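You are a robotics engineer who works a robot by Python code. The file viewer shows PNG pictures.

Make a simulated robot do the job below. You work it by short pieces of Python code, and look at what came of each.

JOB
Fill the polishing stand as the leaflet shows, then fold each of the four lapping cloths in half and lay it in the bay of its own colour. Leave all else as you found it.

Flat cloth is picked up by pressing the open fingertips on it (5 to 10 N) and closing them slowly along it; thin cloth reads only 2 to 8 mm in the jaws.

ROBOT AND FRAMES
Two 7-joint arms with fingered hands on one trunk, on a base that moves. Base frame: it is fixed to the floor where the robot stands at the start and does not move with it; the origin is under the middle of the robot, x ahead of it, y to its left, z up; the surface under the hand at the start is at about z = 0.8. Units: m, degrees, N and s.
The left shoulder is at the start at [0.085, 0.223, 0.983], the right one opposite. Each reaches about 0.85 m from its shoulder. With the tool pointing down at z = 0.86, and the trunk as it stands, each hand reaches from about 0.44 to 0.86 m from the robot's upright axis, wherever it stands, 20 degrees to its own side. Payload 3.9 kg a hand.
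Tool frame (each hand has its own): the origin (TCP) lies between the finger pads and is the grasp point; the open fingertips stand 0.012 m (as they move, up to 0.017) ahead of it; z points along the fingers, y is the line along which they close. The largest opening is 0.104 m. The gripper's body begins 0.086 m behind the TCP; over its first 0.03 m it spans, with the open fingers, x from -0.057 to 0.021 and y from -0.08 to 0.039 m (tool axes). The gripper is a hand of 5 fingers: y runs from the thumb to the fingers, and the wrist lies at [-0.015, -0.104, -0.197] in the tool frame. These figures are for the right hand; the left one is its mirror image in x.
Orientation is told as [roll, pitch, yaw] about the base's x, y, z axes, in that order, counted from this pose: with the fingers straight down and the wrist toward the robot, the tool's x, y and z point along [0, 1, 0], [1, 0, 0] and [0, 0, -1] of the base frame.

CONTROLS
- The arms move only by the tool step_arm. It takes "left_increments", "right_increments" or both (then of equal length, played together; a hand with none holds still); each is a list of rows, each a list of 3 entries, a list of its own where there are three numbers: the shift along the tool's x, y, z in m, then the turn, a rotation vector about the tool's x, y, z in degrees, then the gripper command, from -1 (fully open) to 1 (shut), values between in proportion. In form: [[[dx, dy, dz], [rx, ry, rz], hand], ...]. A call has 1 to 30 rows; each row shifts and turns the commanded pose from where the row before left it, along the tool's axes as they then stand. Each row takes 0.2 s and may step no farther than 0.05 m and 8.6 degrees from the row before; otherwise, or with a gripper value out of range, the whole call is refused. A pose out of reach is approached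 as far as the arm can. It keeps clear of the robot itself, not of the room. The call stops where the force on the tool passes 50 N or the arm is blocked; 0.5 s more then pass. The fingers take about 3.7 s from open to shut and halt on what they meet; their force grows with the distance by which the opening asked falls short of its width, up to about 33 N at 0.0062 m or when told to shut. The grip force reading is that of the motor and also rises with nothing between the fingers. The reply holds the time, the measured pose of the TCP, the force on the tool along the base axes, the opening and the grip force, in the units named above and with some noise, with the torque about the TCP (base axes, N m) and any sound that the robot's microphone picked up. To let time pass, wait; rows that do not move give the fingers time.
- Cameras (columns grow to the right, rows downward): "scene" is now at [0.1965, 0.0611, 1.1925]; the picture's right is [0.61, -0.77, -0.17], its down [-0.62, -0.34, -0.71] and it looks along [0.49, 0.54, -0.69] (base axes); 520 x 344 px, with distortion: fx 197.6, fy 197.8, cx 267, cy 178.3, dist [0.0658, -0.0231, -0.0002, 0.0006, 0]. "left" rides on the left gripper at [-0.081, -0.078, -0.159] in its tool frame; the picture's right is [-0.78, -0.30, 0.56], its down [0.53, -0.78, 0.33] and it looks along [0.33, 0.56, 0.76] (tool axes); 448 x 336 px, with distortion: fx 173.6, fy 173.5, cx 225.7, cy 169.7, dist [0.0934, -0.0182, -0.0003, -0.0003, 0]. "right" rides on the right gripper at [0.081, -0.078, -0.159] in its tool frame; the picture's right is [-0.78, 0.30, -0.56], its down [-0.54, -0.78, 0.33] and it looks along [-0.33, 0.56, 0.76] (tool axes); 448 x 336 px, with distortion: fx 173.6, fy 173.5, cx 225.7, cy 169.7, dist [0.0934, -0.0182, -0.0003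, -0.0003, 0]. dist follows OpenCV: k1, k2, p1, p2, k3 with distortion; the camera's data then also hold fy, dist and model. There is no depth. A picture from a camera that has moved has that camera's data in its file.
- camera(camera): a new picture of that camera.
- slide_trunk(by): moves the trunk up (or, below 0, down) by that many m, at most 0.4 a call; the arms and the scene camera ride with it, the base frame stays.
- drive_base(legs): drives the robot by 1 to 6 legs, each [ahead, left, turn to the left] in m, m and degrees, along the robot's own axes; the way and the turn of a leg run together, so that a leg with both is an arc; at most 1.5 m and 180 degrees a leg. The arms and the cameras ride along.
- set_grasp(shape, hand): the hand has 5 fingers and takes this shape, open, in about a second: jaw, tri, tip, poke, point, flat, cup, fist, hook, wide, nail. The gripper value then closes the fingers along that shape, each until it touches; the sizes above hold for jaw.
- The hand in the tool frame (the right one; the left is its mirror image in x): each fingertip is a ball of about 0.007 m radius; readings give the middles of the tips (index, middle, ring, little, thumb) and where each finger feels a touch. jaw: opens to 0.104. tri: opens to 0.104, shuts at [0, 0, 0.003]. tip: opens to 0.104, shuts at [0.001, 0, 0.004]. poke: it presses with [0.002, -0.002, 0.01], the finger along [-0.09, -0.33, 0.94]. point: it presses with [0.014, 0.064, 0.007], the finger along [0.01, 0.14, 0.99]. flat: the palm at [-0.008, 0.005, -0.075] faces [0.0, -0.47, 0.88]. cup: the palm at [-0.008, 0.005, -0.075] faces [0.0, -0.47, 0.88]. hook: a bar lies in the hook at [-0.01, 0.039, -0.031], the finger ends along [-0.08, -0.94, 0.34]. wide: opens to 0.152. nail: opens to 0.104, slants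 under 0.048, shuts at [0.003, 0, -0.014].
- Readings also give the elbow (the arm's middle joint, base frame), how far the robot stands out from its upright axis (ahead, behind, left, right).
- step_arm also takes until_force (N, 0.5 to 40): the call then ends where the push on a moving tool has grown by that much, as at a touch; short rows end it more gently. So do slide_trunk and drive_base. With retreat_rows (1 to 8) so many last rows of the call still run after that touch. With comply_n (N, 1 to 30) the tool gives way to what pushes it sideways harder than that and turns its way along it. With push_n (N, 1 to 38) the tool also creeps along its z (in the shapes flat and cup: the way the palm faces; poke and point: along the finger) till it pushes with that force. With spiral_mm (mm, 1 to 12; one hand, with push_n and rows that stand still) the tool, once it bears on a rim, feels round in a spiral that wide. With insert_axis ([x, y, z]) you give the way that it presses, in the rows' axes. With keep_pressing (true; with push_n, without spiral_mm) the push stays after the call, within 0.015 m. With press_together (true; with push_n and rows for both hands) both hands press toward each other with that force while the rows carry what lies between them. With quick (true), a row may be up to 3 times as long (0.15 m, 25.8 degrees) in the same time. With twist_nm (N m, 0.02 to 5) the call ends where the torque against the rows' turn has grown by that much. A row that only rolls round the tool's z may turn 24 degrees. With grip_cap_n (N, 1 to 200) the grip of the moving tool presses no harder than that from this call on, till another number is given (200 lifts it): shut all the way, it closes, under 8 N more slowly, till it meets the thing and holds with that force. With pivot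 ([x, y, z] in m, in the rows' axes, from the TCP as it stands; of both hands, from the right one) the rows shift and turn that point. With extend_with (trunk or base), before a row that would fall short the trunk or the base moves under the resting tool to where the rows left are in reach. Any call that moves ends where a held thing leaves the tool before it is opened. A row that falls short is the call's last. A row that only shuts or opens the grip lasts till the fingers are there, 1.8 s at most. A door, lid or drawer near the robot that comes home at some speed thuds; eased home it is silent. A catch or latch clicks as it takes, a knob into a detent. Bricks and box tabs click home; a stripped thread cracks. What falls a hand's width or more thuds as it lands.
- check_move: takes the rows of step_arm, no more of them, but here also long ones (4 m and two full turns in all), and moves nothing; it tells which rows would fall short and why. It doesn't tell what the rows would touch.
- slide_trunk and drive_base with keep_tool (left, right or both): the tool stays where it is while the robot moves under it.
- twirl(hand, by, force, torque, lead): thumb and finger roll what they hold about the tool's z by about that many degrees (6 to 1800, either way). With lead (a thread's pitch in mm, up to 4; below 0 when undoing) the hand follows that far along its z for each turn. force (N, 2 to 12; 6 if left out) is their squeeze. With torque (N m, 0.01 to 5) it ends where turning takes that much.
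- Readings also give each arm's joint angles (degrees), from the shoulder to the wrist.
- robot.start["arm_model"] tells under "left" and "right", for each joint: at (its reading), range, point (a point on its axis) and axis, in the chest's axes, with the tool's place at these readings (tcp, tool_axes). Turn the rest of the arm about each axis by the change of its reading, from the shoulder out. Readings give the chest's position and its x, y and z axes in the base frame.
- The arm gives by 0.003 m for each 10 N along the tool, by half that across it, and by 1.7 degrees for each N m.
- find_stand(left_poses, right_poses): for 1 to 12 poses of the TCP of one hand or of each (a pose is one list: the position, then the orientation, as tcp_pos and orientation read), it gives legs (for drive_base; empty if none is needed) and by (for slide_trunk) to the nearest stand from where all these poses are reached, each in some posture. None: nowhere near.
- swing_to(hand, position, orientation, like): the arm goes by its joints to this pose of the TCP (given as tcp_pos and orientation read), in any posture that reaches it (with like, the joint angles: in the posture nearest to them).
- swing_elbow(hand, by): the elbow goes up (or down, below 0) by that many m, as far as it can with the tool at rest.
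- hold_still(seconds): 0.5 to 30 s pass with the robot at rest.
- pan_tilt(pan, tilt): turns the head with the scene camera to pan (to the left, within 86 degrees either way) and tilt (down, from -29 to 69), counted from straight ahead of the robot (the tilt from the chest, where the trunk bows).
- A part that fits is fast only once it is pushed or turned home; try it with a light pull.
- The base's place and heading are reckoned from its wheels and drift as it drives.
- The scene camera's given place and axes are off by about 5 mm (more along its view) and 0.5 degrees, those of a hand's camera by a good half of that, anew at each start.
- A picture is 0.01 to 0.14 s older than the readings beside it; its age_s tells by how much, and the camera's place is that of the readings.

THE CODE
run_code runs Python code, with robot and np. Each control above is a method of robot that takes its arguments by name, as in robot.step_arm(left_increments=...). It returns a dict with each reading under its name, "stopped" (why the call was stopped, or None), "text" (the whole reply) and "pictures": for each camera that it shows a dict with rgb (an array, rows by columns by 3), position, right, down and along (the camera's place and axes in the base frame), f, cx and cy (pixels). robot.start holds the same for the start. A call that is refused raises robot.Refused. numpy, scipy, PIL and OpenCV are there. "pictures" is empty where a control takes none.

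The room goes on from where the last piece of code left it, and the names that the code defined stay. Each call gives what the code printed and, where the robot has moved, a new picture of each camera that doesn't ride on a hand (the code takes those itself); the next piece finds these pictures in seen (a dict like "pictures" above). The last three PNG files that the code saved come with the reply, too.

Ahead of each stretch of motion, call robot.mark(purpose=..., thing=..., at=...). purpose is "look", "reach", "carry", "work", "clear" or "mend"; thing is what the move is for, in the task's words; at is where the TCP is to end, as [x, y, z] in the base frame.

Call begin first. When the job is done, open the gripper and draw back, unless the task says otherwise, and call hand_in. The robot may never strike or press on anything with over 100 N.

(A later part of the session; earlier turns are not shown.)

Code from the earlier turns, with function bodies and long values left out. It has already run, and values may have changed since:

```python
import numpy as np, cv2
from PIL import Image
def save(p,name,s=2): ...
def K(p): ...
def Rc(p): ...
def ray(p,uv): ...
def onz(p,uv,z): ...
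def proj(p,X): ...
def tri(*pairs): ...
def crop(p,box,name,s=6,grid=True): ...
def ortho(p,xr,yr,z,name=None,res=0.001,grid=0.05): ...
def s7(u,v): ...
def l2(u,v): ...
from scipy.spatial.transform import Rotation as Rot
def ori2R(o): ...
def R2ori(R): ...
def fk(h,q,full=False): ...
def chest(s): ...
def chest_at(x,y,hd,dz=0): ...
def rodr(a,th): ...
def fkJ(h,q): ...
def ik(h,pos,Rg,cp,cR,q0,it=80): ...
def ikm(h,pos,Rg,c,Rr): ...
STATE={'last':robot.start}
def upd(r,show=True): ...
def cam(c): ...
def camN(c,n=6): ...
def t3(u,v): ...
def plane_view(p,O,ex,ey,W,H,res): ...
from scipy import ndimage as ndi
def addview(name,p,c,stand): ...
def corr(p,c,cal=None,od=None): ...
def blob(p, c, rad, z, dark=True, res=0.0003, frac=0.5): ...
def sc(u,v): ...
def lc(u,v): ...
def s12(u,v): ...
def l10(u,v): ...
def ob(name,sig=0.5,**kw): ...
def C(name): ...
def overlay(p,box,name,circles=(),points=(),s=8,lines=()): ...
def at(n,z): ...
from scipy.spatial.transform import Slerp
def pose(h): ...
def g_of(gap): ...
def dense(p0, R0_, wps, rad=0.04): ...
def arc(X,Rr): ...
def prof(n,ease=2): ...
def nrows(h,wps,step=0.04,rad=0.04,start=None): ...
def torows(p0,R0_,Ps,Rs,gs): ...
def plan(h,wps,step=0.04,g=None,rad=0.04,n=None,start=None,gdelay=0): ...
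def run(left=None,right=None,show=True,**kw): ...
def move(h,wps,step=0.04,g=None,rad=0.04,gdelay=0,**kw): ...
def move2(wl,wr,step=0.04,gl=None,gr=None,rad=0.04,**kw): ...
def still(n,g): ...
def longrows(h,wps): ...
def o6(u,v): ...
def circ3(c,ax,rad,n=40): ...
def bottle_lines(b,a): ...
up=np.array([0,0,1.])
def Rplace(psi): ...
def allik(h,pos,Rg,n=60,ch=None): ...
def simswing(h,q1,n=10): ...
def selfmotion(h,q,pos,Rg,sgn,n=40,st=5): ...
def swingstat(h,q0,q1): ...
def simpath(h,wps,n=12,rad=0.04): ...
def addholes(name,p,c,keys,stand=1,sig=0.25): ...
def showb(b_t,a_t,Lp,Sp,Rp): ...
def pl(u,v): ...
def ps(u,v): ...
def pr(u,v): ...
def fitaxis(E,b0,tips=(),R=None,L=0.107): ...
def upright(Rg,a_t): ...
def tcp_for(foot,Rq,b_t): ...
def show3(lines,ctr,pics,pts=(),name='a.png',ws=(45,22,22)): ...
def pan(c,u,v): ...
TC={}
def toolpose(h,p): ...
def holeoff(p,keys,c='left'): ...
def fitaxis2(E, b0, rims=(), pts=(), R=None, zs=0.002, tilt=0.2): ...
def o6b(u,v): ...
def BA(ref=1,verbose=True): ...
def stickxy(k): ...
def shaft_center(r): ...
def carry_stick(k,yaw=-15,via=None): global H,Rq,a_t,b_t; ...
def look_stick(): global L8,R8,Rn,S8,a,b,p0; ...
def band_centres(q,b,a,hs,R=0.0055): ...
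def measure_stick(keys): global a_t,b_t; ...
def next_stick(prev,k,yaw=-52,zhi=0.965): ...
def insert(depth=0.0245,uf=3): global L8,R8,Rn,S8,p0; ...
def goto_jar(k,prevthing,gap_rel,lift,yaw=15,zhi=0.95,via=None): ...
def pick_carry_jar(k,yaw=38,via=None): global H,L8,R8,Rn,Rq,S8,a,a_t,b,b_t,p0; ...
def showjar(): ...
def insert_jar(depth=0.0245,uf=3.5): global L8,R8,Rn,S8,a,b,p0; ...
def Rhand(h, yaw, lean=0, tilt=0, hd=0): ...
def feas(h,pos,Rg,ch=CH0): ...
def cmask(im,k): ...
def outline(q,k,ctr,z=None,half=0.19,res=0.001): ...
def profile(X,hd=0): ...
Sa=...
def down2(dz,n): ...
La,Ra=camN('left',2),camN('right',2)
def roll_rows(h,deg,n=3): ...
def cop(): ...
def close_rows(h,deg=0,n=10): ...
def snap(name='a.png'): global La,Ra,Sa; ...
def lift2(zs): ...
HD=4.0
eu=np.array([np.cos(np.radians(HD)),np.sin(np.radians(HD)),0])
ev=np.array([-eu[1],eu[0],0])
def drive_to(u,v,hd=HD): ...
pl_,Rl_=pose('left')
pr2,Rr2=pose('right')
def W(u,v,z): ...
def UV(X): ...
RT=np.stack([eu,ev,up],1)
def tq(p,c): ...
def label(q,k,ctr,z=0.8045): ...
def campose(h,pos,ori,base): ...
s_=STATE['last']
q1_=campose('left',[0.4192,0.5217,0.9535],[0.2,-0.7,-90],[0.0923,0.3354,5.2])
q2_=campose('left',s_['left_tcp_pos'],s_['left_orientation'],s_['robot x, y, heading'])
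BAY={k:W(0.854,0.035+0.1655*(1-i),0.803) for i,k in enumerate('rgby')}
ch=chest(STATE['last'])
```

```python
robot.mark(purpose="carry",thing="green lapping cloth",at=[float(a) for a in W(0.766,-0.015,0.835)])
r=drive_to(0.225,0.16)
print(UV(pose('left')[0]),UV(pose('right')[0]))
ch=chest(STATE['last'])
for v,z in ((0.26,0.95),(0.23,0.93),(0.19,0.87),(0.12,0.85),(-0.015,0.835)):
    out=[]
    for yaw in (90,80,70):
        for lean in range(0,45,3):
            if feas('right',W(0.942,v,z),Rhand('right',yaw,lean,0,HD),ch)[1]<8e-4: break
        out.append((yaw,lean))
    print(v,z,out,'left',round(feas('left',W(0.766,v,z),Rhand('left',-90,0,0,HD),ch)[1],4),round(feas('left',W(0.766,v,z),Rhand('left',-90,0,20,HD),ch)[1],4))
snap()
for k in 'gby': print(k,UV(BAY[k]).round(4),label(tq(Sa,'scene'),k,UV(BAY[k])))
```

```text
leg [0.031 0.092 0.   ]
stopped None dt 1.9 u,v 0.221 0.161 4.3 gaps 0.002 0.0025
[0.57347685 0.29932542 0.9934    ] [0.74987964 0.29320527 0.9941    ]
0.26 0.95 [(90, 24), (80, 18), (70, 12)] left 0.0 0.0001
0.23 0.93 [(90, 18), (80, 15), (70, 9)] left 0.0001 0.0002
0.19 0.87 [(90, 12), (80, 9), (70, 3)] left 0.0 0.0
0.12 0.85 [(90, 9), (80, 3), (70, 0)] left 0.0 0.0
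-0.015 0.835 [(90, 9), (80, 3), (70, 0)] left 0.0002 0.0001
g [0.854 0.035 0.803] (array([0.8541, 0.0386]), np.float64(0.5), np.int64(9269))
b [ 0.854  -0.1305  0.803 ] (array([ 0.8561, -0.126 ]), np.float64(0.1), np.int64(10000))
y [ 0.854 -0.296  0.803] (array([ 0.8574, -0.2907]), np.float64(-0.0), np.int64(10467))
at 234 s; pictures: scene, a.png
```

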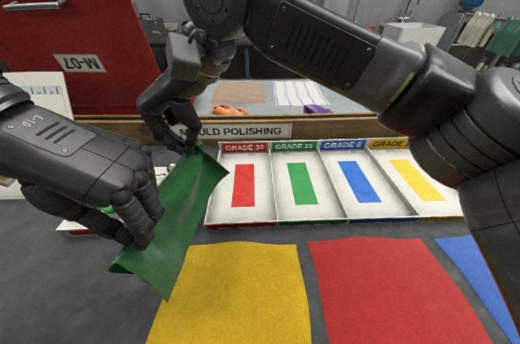

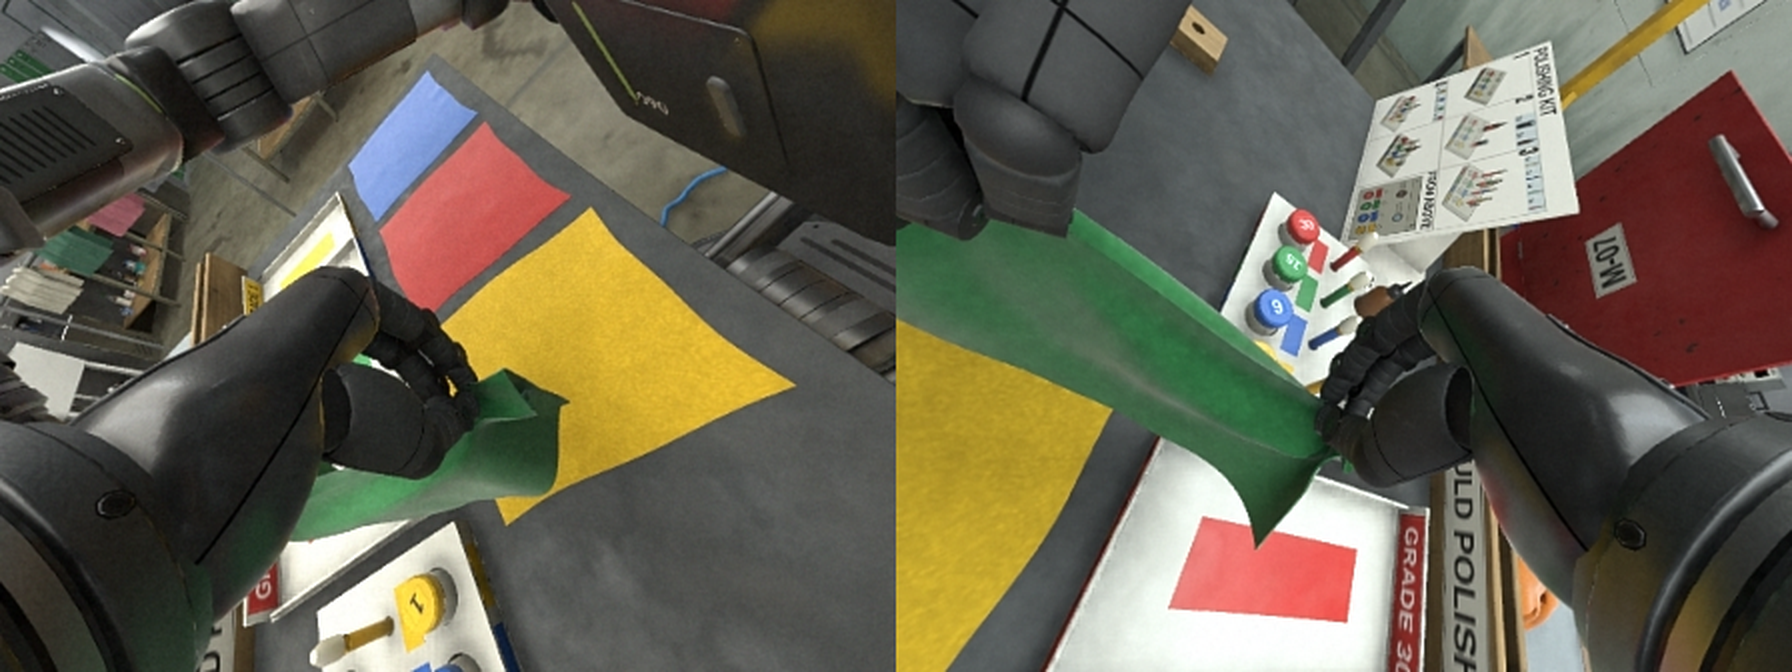

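```python
def pair_rows(wps,step=0.03,rad=0.03,g=(1,1),ease=2):
    # wps: (left pos,left R,right pos,right R); both hands share one timing
    sl,sr=pose('left'),pose('right')
    PL=np.array([sl[0]]+[w[0] for w in wps]); PR=np.array([sr[0]]+[w[2] for w in wps]); RLs=[sl[1]]+[w[1] for w in wps]; RRs=[sr[1]]+[w[3] for w in wps]
    def ang(A,B): return Rot.from_matrix(A@B.T).magnitude()
    ln=[max(np.linalg.norm(PL[i+1]-PL[i]),np.linalg.norm(PR[i+1]-PR[i]),0.22*ang(RLs[i+1],RLs[i]),0.22*ang(RRs[i+1],RRs[i]),1e-4) for i in range(len(wps))]
    s=np.r_[0,np.cumsum(ln)]; n=1
    while np.diff(prof(n,ease)).max()*s[-1]>step: n+=1
    ss=np.clip(prof(n,ease)[1:]*s[-1],0,s[-1]); out=[]
    for P_,Rs,st_,gg in ((PL,RLs,sl,g[0]),(PR,RRs,sr,g[1])):
        lin=lambda t: np.stack([np.interp(t,s,P_[:,k]) for k in range(3)],-1); X=lin(ss)
        for i in range(1,len(wps)):
            d=min(rad,ln[i-1]*.5,ln[i]*.5); m=np.abs(ss-s[i])<d; t=((ss[m]-s[i]+d)/(2*d))[:,None]
            X[m]=(1-t)**2*lin(s[i]-d)+2*t*(1-t)*P_[i]+t**2*lin(s[i]+d)
        out.append(torows(st_[0],st_[1],X,Slerp(s,Rot.from_matrix(Rs))(ss).as_matrix(),[gg]*n))
    return out
def pair_move(wps,step=0.03,rad=0.03,g=(1,1),**kw):
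    rl,rr=pair_rows(wps,step,rad,g)
    t=robot.check_move(left_increments=rl,right_increments=rr)['text']
    if not t.startswith('every'): print('NOT RUN',len(rl),t); return None
    return run(left=rl,right=rr,**kw)
SEP=float(np.linalg.norm(pose('left')[0]-pose('right')[0])); print(SEP)
def WP(um,v,z,yawr,leanr,tilt=0,dv=0):
    return (W(um-SEP/2,v,z),Rhand('left',-90,0,tilt,HD),W(um+SEP/2,v+dv,z),Rhand('right',yawr,leanr,tilt,HD))
r=pair_move([WP(0.73,0.255,0.985,82,9),WP(0.852,0.245,0.952,78,17),WP(0.854,0.19,0.874,80,12),WP(0.854,0.125,0.855,82,8)],step=0.025)
snap(); crop(Sa,(150,90,400,260),'b.png',5)
```

```text
0.17651031131353204
stopped: None t 238.2
  left [0.7552 0.1785 0.8548] [0.0, -0.2, -86.0] F [1.2, 0.5, 0.0] gap 0.002 gf 25.3 q [103.  20. -74.  83. 104. -72. -29.]
  right [0.9323 0.1899 0.8549] [-8.0, -0.9, 86.0] F [-1.2, 0.2, 0.2] gap 0.0025 gf 24.9 q [108.   8. -77.  34. 108. -73. -61.]
  | left joints allow a turn about the tool's z of: [70.0, -170.0]
  | right joints allow a turn about the tool's z of: [90.0, 0.0]
at 238 s; pictures: scene, a.png, b.png
```

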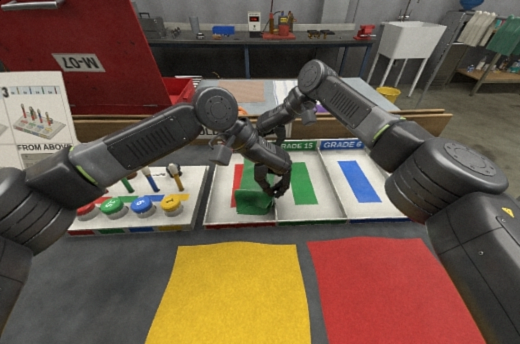

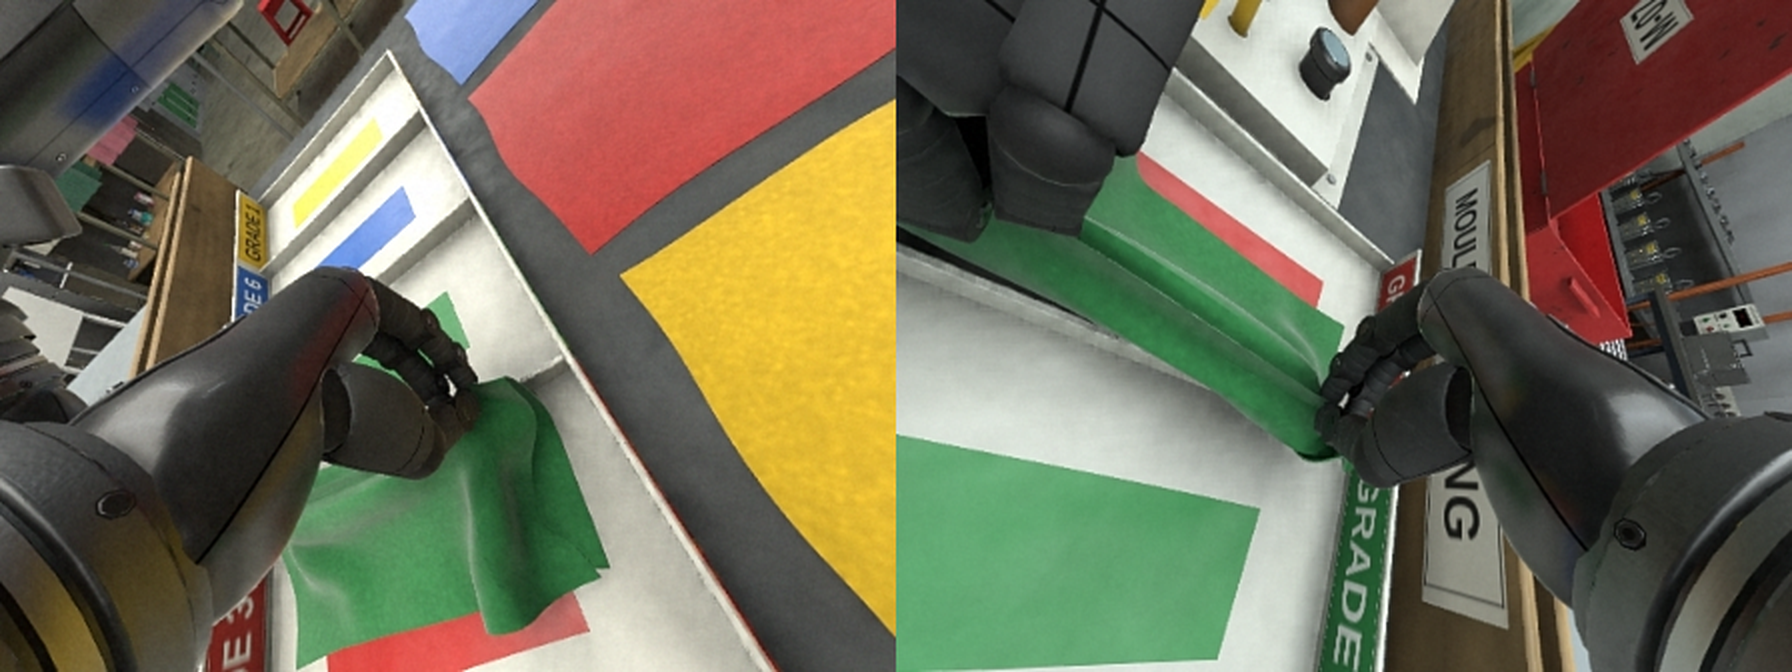

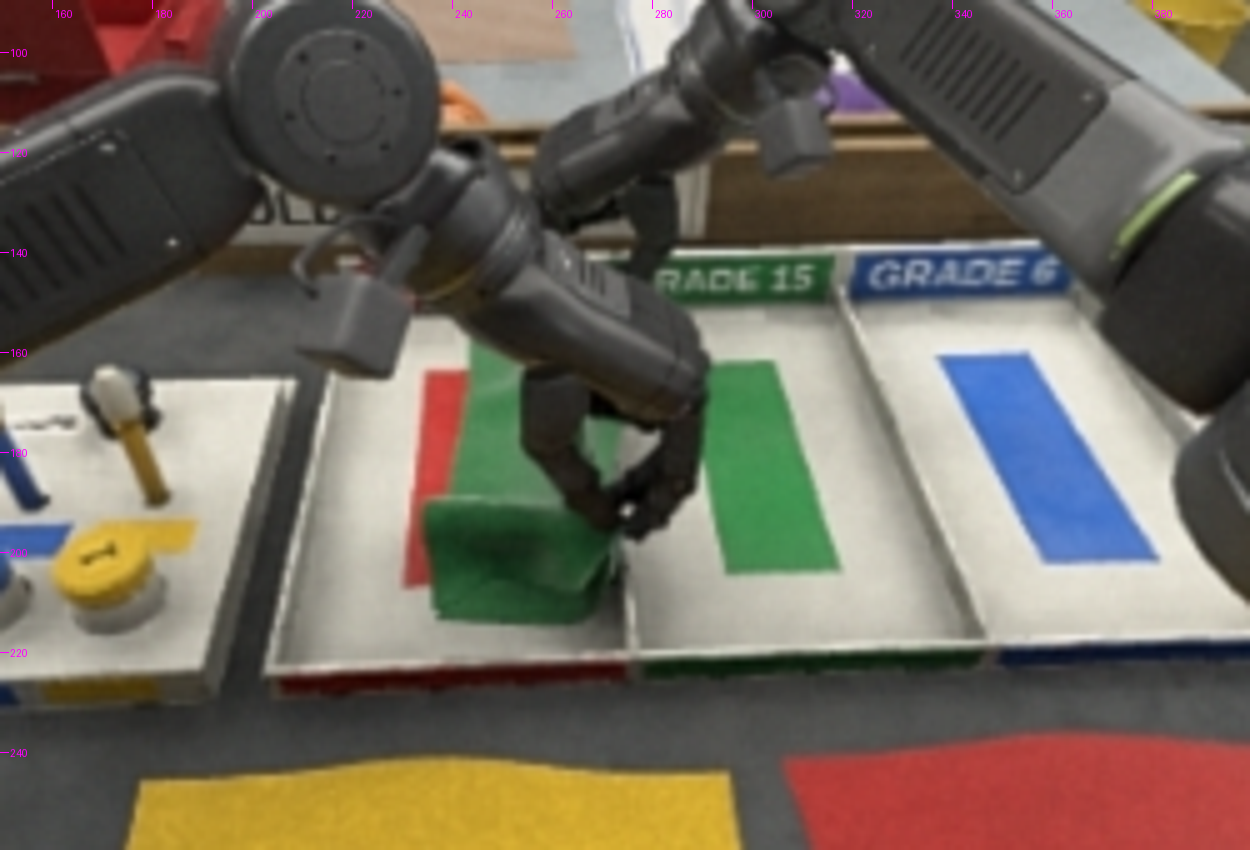

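```python
r=pair_move([WP(0.854,0.06,0.85,84,8,8),WP(0.854,-0.016,0.831,84,8,20)],step=0.022)
snap(); crop(Sa,(200,90,450,260),'b.png',5)
def bayview(k,name='c.png',z=0.807):
    ims=[]; cu,cv_,_=UV(BAY[k])
    for p,c_ in ((La,'left'),(Ra,'right'),(Sa,'scene')):
        ortho(tq(p,c_),(cu-0.18,cu+0.18),(cv_-0.13,cv_+0.13),z,'/tmp/t.png',res=0.0005,grid=0.05); ims.append(np.array(Image.open('/tmp/t.png'))[:718,:518])
    Image.fromarray(np.hstack(ims)).save(name)
bayview('g')
```

```text
stopped: None t 241.3
  left [0.7652 0.0362 0.831 ] [0.2, 20.3, -86.1] F [-1.1, 0.6, -0.2] gap 0.002 gf 25.4 q [113. -18. -88.  42. 103. -81. -30.]
  right [0.9409 0.0498 0.8309] [-5.8, -21.1, 87.6] F [0.2, 0.3, -0.3] gap 0.0023 gf 24.2 q [ 98.  24. -61.  29. 120. -82. -83.]
  | left joints allow a turn about the tool's z of: [0.0, -60.0]
  | right joints allow a turn about the tool's z of: [90.0, 0.0]
at 241 s; pictures: scene, b.png, t.png, c.png
```

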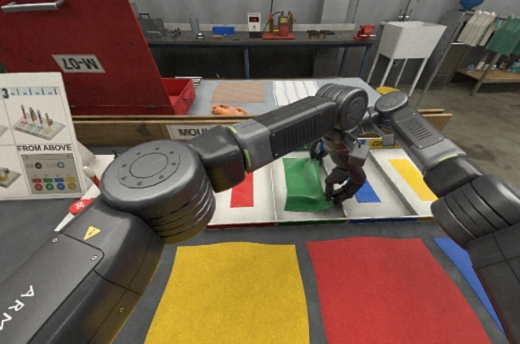

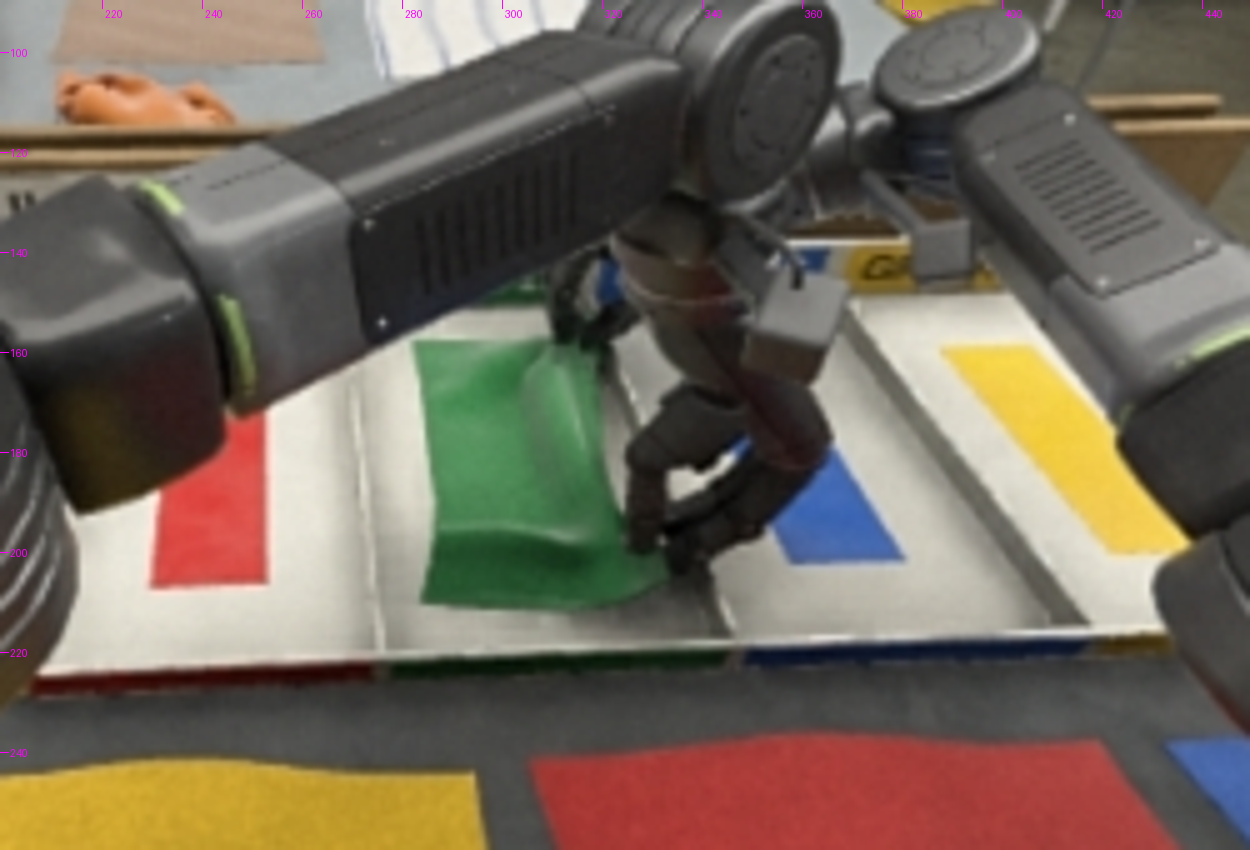

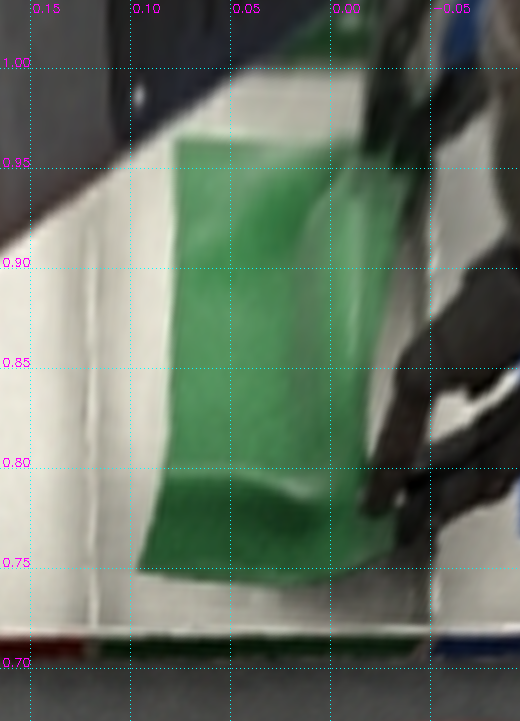

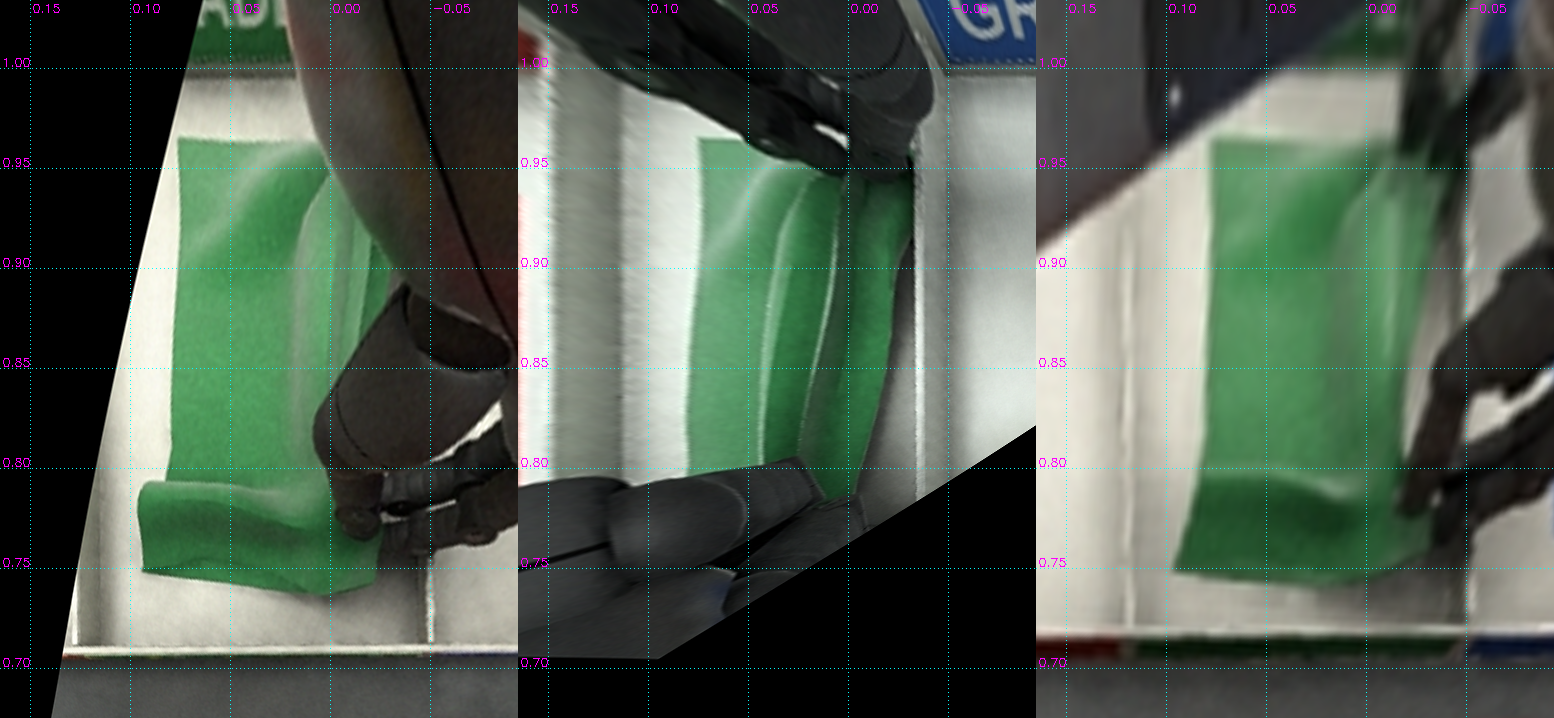

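```python
robot.mark(purpose="clear",thing="green lapping cloth",at=[float(a) for a in pose('left')[0]+[0,0,0.07]])
go=g_of(0.024)
r=run(left=still(2,go),right=still(2,go))
snap(); bayview('g','b.png')
pl_,Rl_=pose('left'); pr2,Rr2=pose('right')
r=pair_move([(pl_+[0,-0.004,0.025],Rl_,pr2+[0,-0.008,0.025],Rr2),(pl_+W(-0.01,0.01,0.07),Rhand('left',-90,0,8,HD),pr2+W(-0.02,-0.03,0.07),Rhand('right',84,8,12,HD))],step=0.018,g=(go,go))
snap(); bayview('g')
```

```text
stopped: None t 242.9
  left [0.7649 0.0374 0.8349] [0.4, 19.9, -86.0] F [-3.0, 4.4, 9.6] gap 0.0232 gf 0.0 q [113. -18. -87.  41. 103. -81. -31.]
  right [0.9395 0.0512 0.8317] [-5.6, -21.0, 87.6] F [0.9, 1.9, 2.1] gap 0.0236 gf 0.0 q [ 98.  23. -61.  28. 120. -82. -84.]
  | left_touch: [-, [0.0089, 0.0301, 0.003], -, -, -]
  | right_touch: [-, -, -, -, [0.0001, -0.0288, -0.0017]]
  | left joints allow a turn about the tool's z of: [0.0, -60.0]
  | right joints allow a turn about the tool's z of: [90.0, 0.0]
stopped: None t 245.4
  left [0.7545 0.0463 0.9012] [-0.3, 8.3, -86.2] F [-0.8, 0.6, -0.2] gap 0.0236 gf 0.0 q [118.  -7. -84.  56. 111. -74. -26.]
  right [0.922  0.0187 0.9012] [-6.8, -12.7, 88.0] F [0.4, 0.5, 0.1] gap 0.0248 gf 0.1 q [107.  30. -68.  39. 119. -85. -74.]
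  | left joints allow a turn about the tool's z of: [20.0, -80.0]
  | right joints allow a turn about the tool's z of: [190.0, -10.0]
at 245 s; pictures: scene, a.png, t.png, c.png
```

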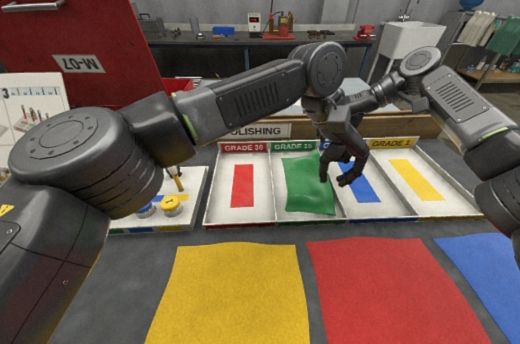

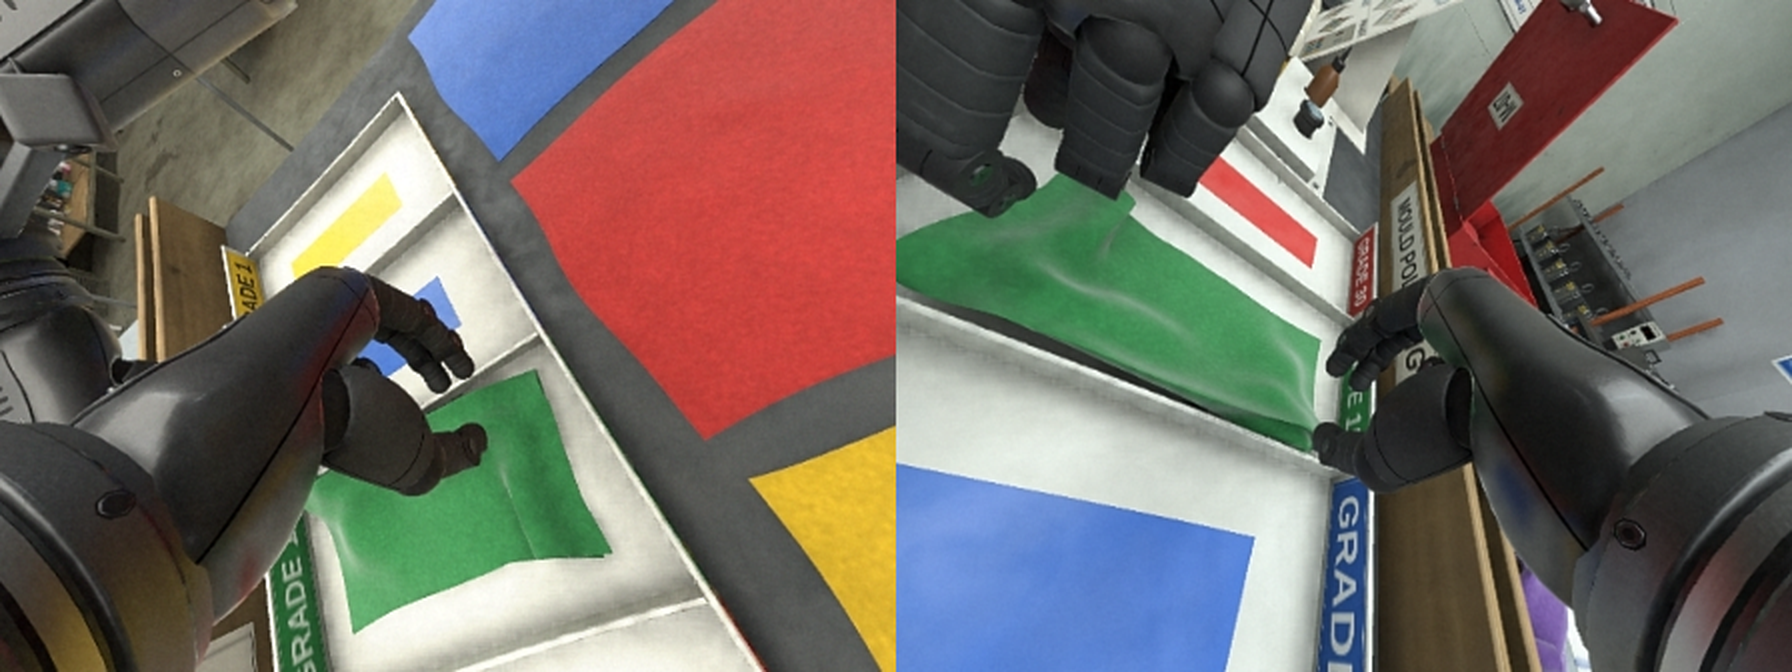

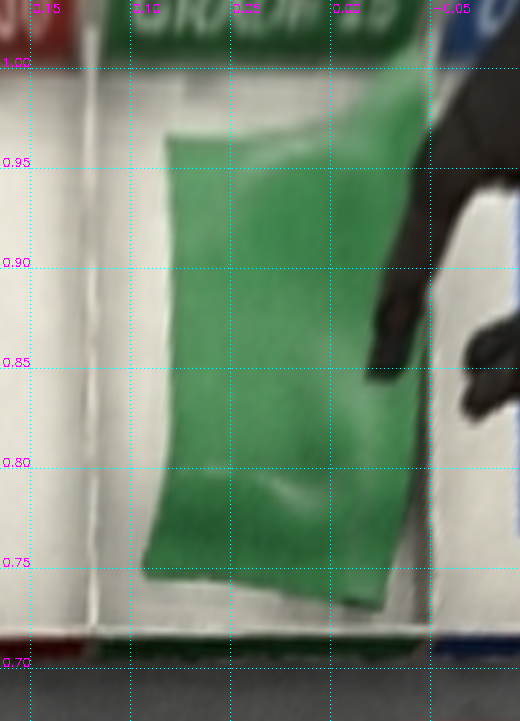

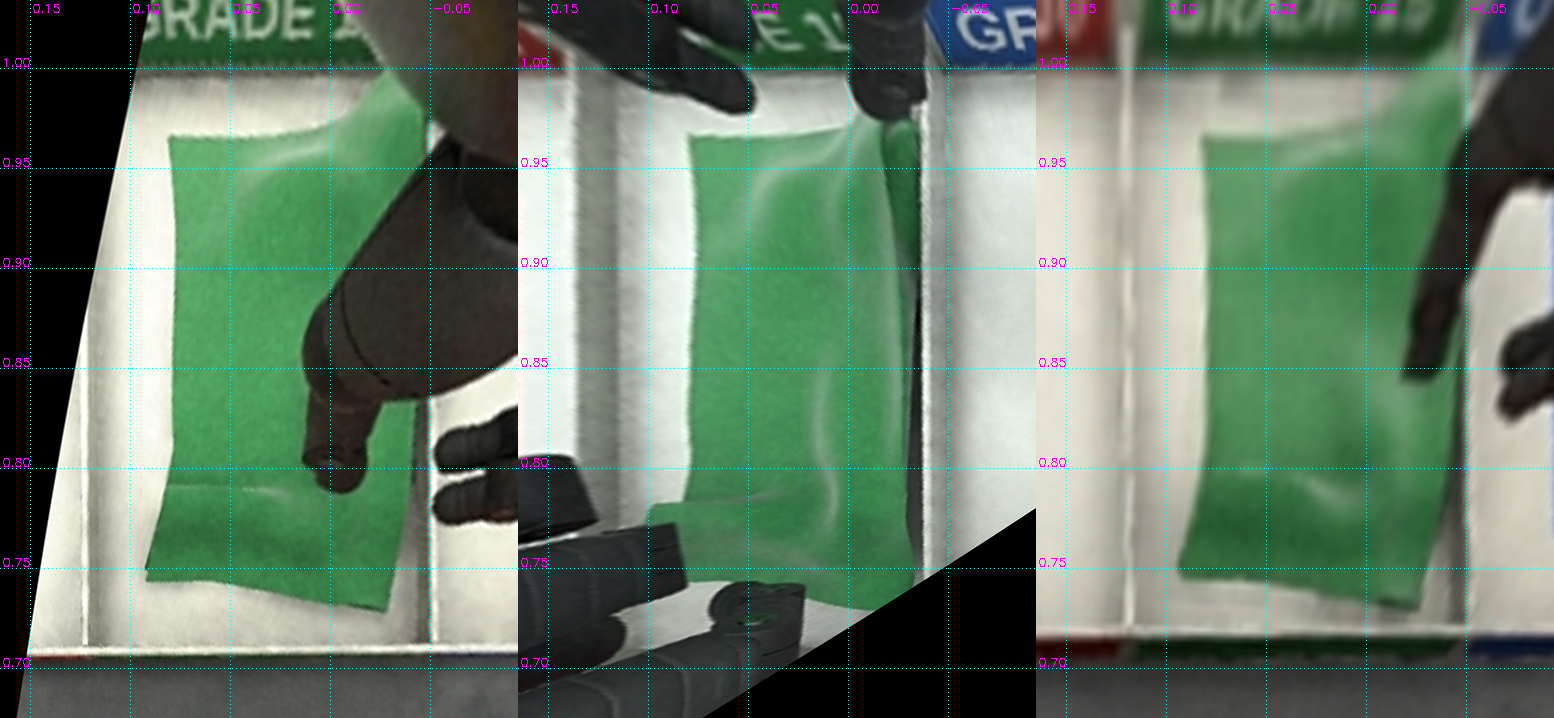

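```python
La,Sa,Ra=camN('left',5),camN('scene',5),camN('right',5)
crop(Ra,(110,140,230,245),'a.png',10,grid=False)
crop(La,(135,175,320,330),'b.png',7,grid=False)
crop(Sa,(270,135,350,225),'c.png',11,grid=False)
```

```text
at 245 s; pictures: a.png, b.png, c.png
```

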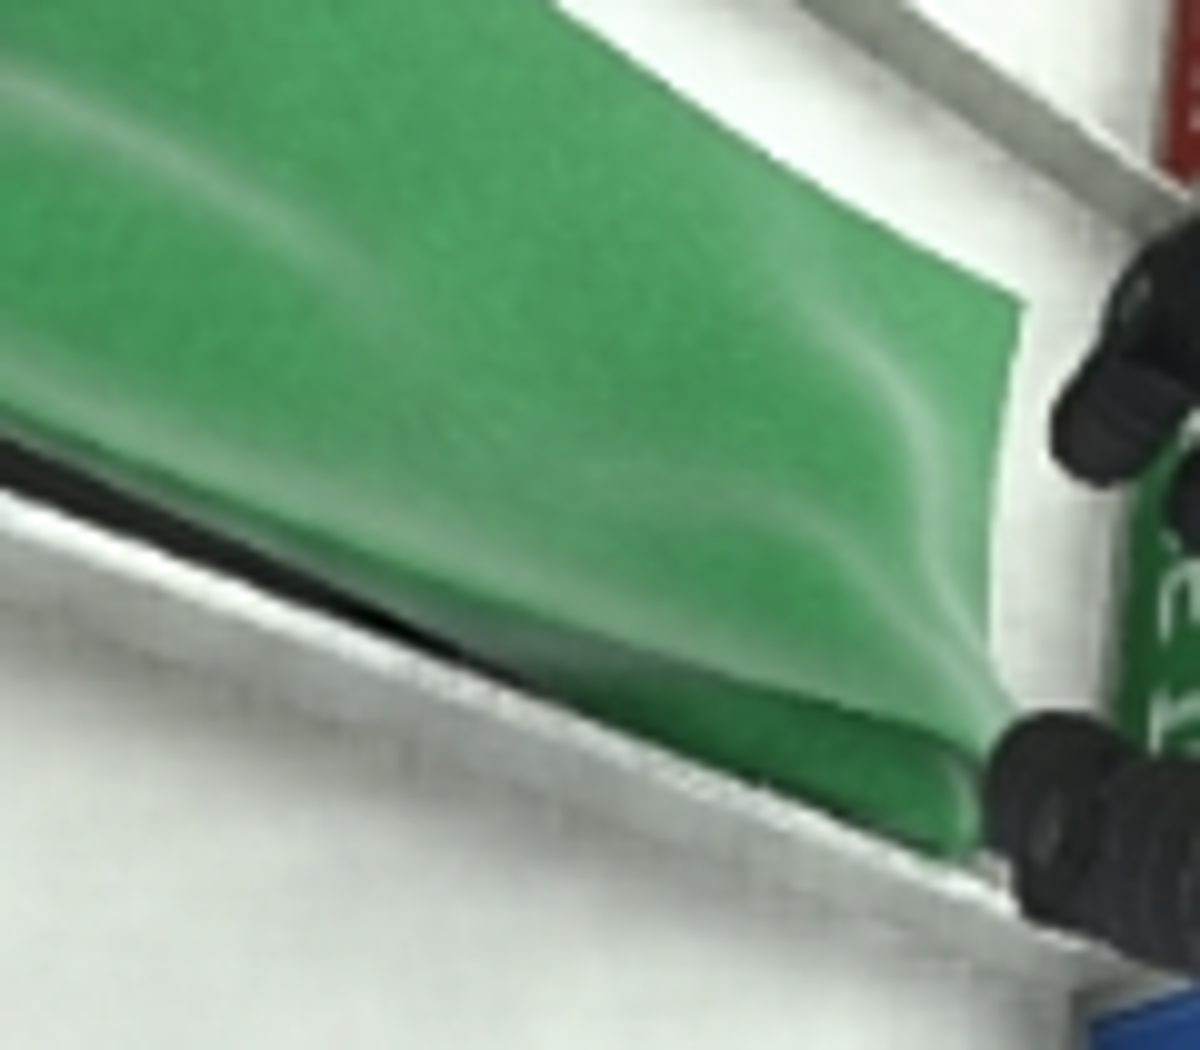

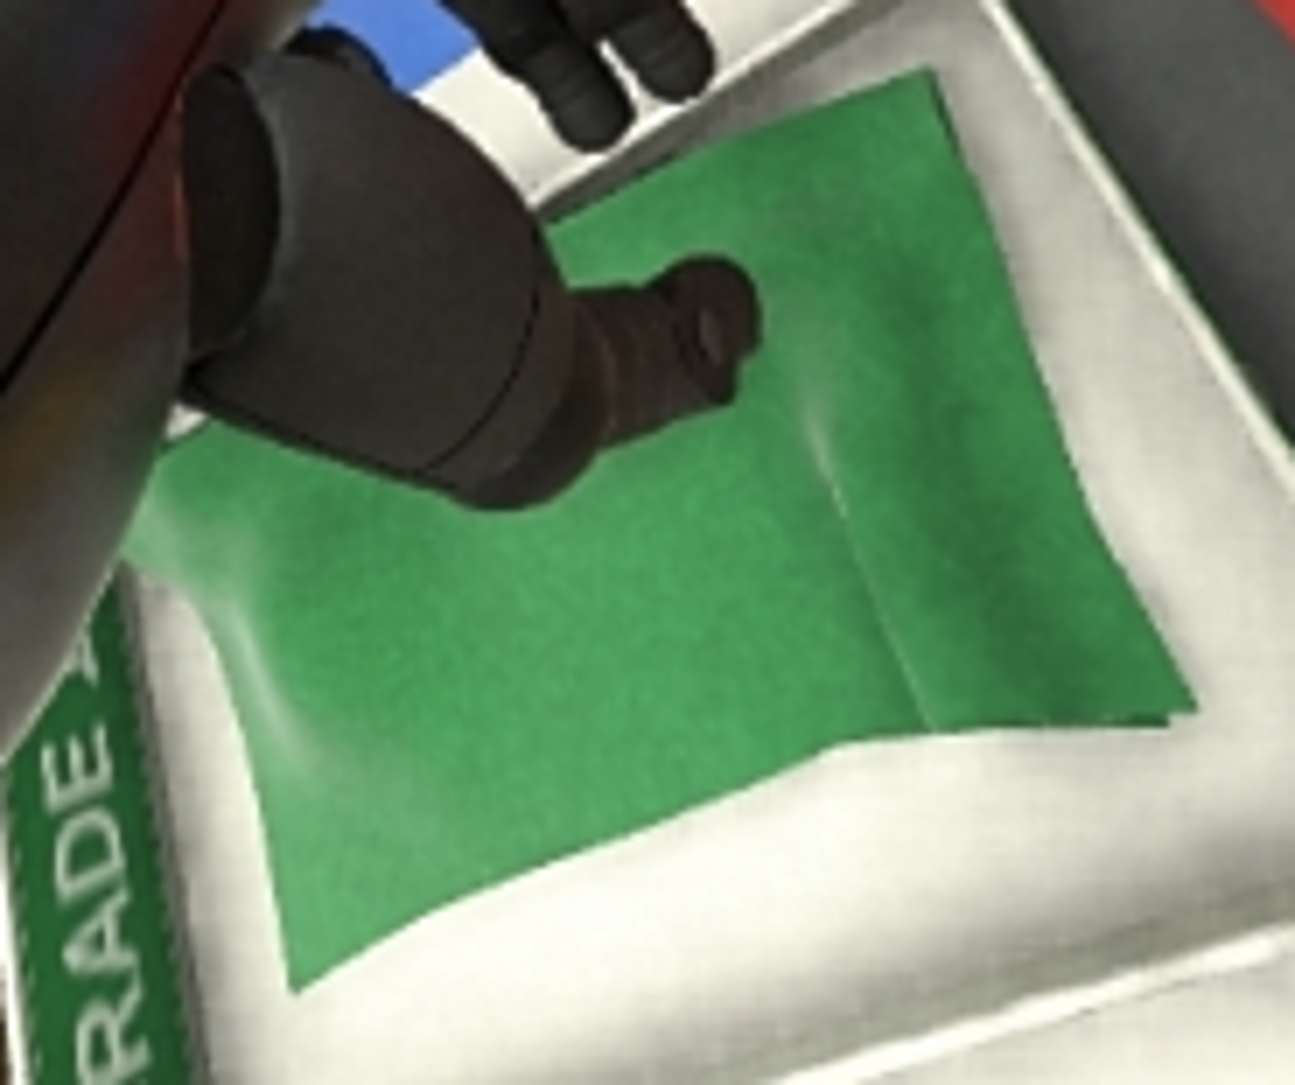

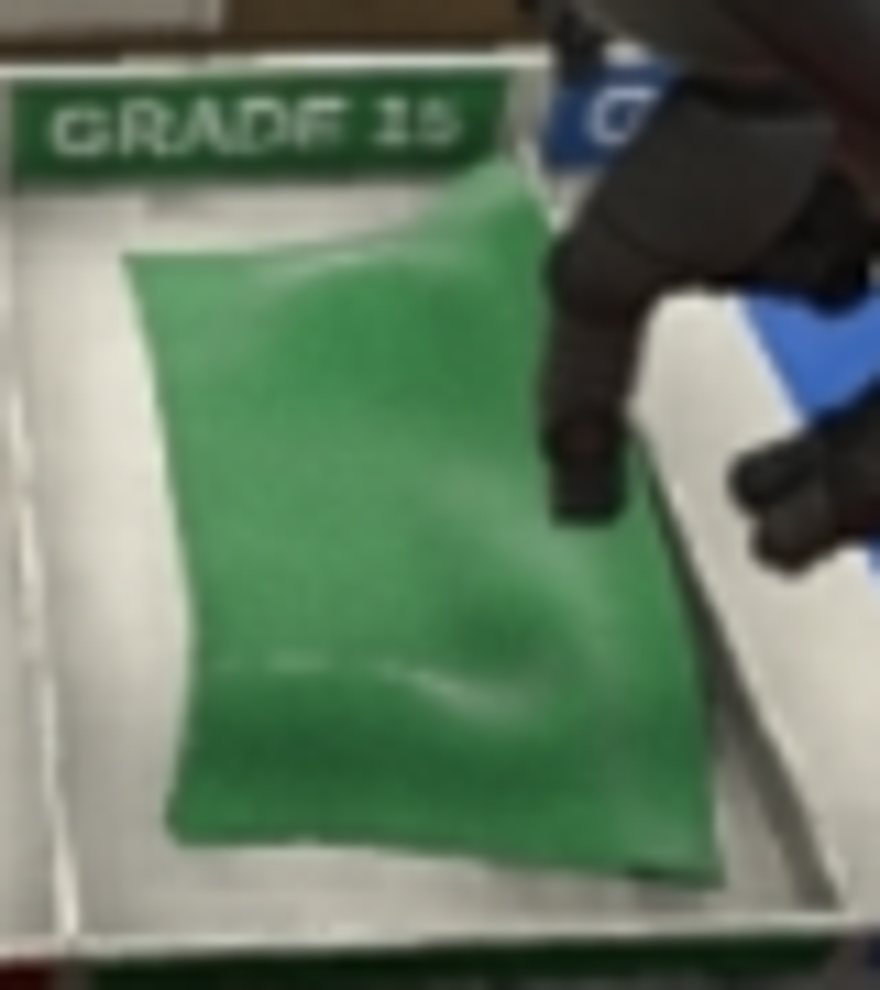

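```python
snap()
print(pose('left')[0], pose('right')[0])
bayview('g','bay.png')
save(Sa['rgb'],'s.png') if False else None
```

```text
[0.7545 0.0463 0.9012] [0.922  0.0187 0.9012]
at 245 s; pictures: a.png, t.png, bay.png
```

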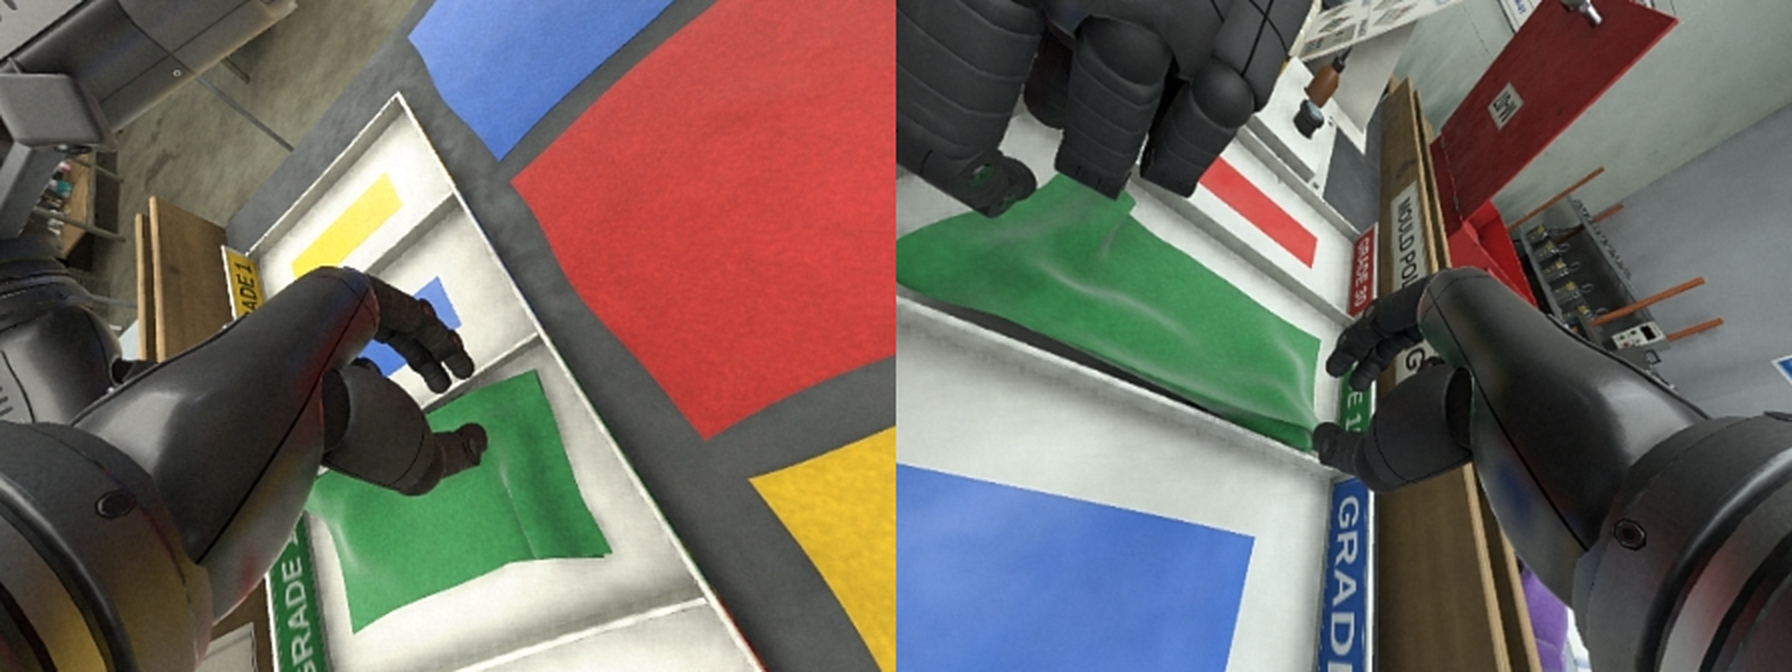

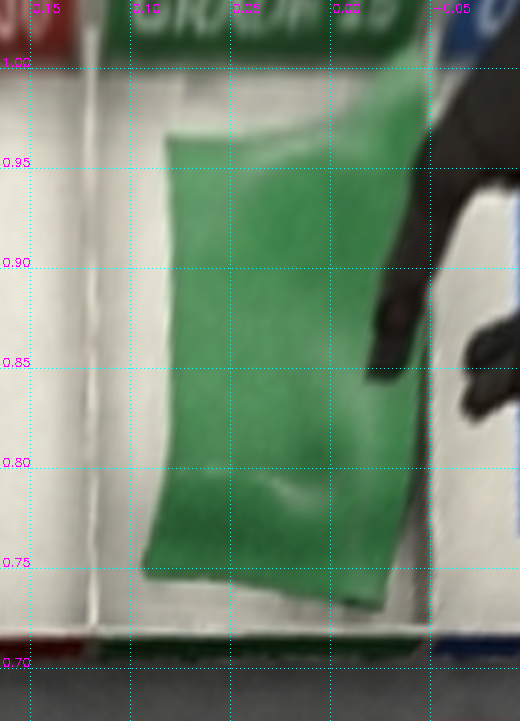

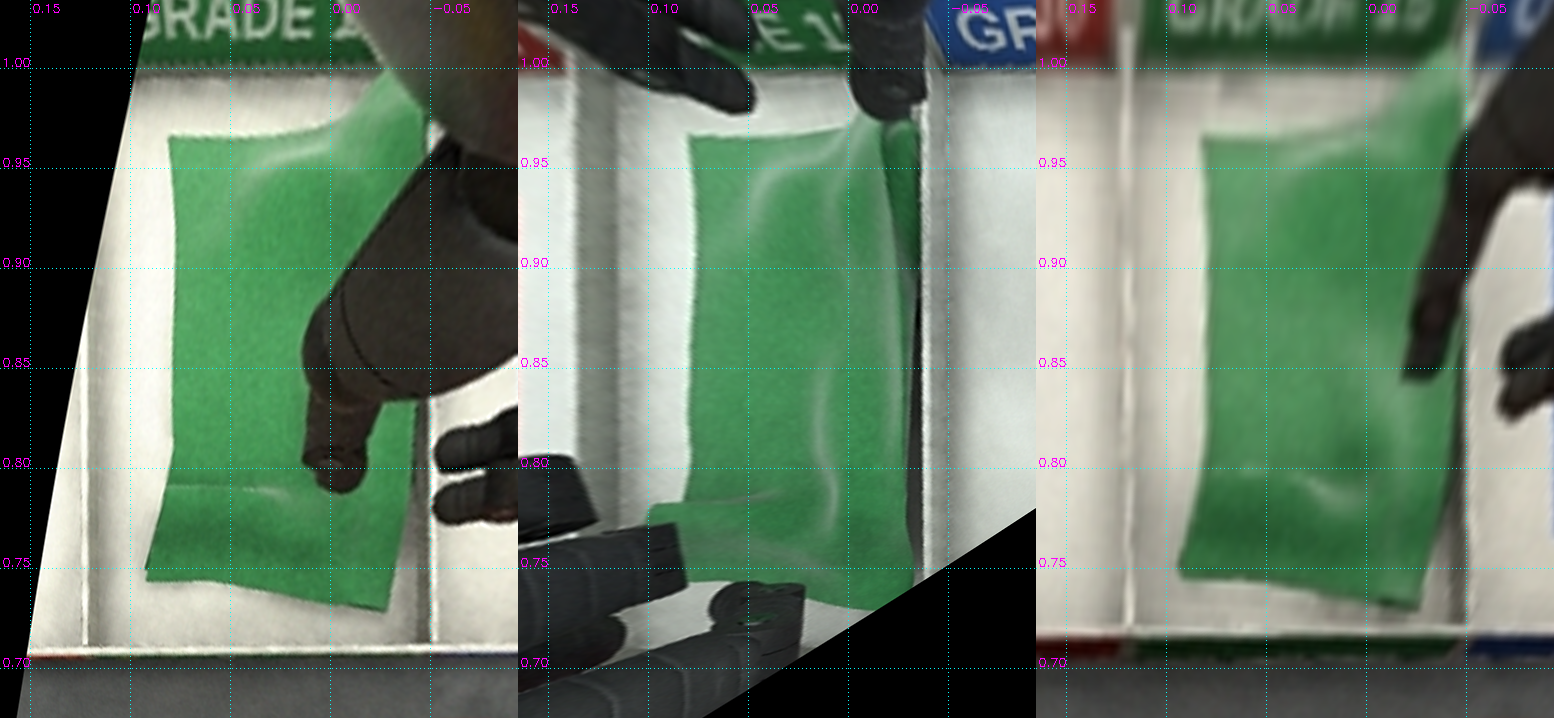

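```python
Rb=camN('right',8); Lb=camN('left',8); Sb=camN('scene',8)
crop(Rb,(130,130,250,250),'c1.png',s=9)
crop(Lb,(130,170,320,330),'c2.png',s=6)
save(Sb,'c3.png',3)
```

```text
at 245 s; pictures: c1.png, c2.png, c3.png
```

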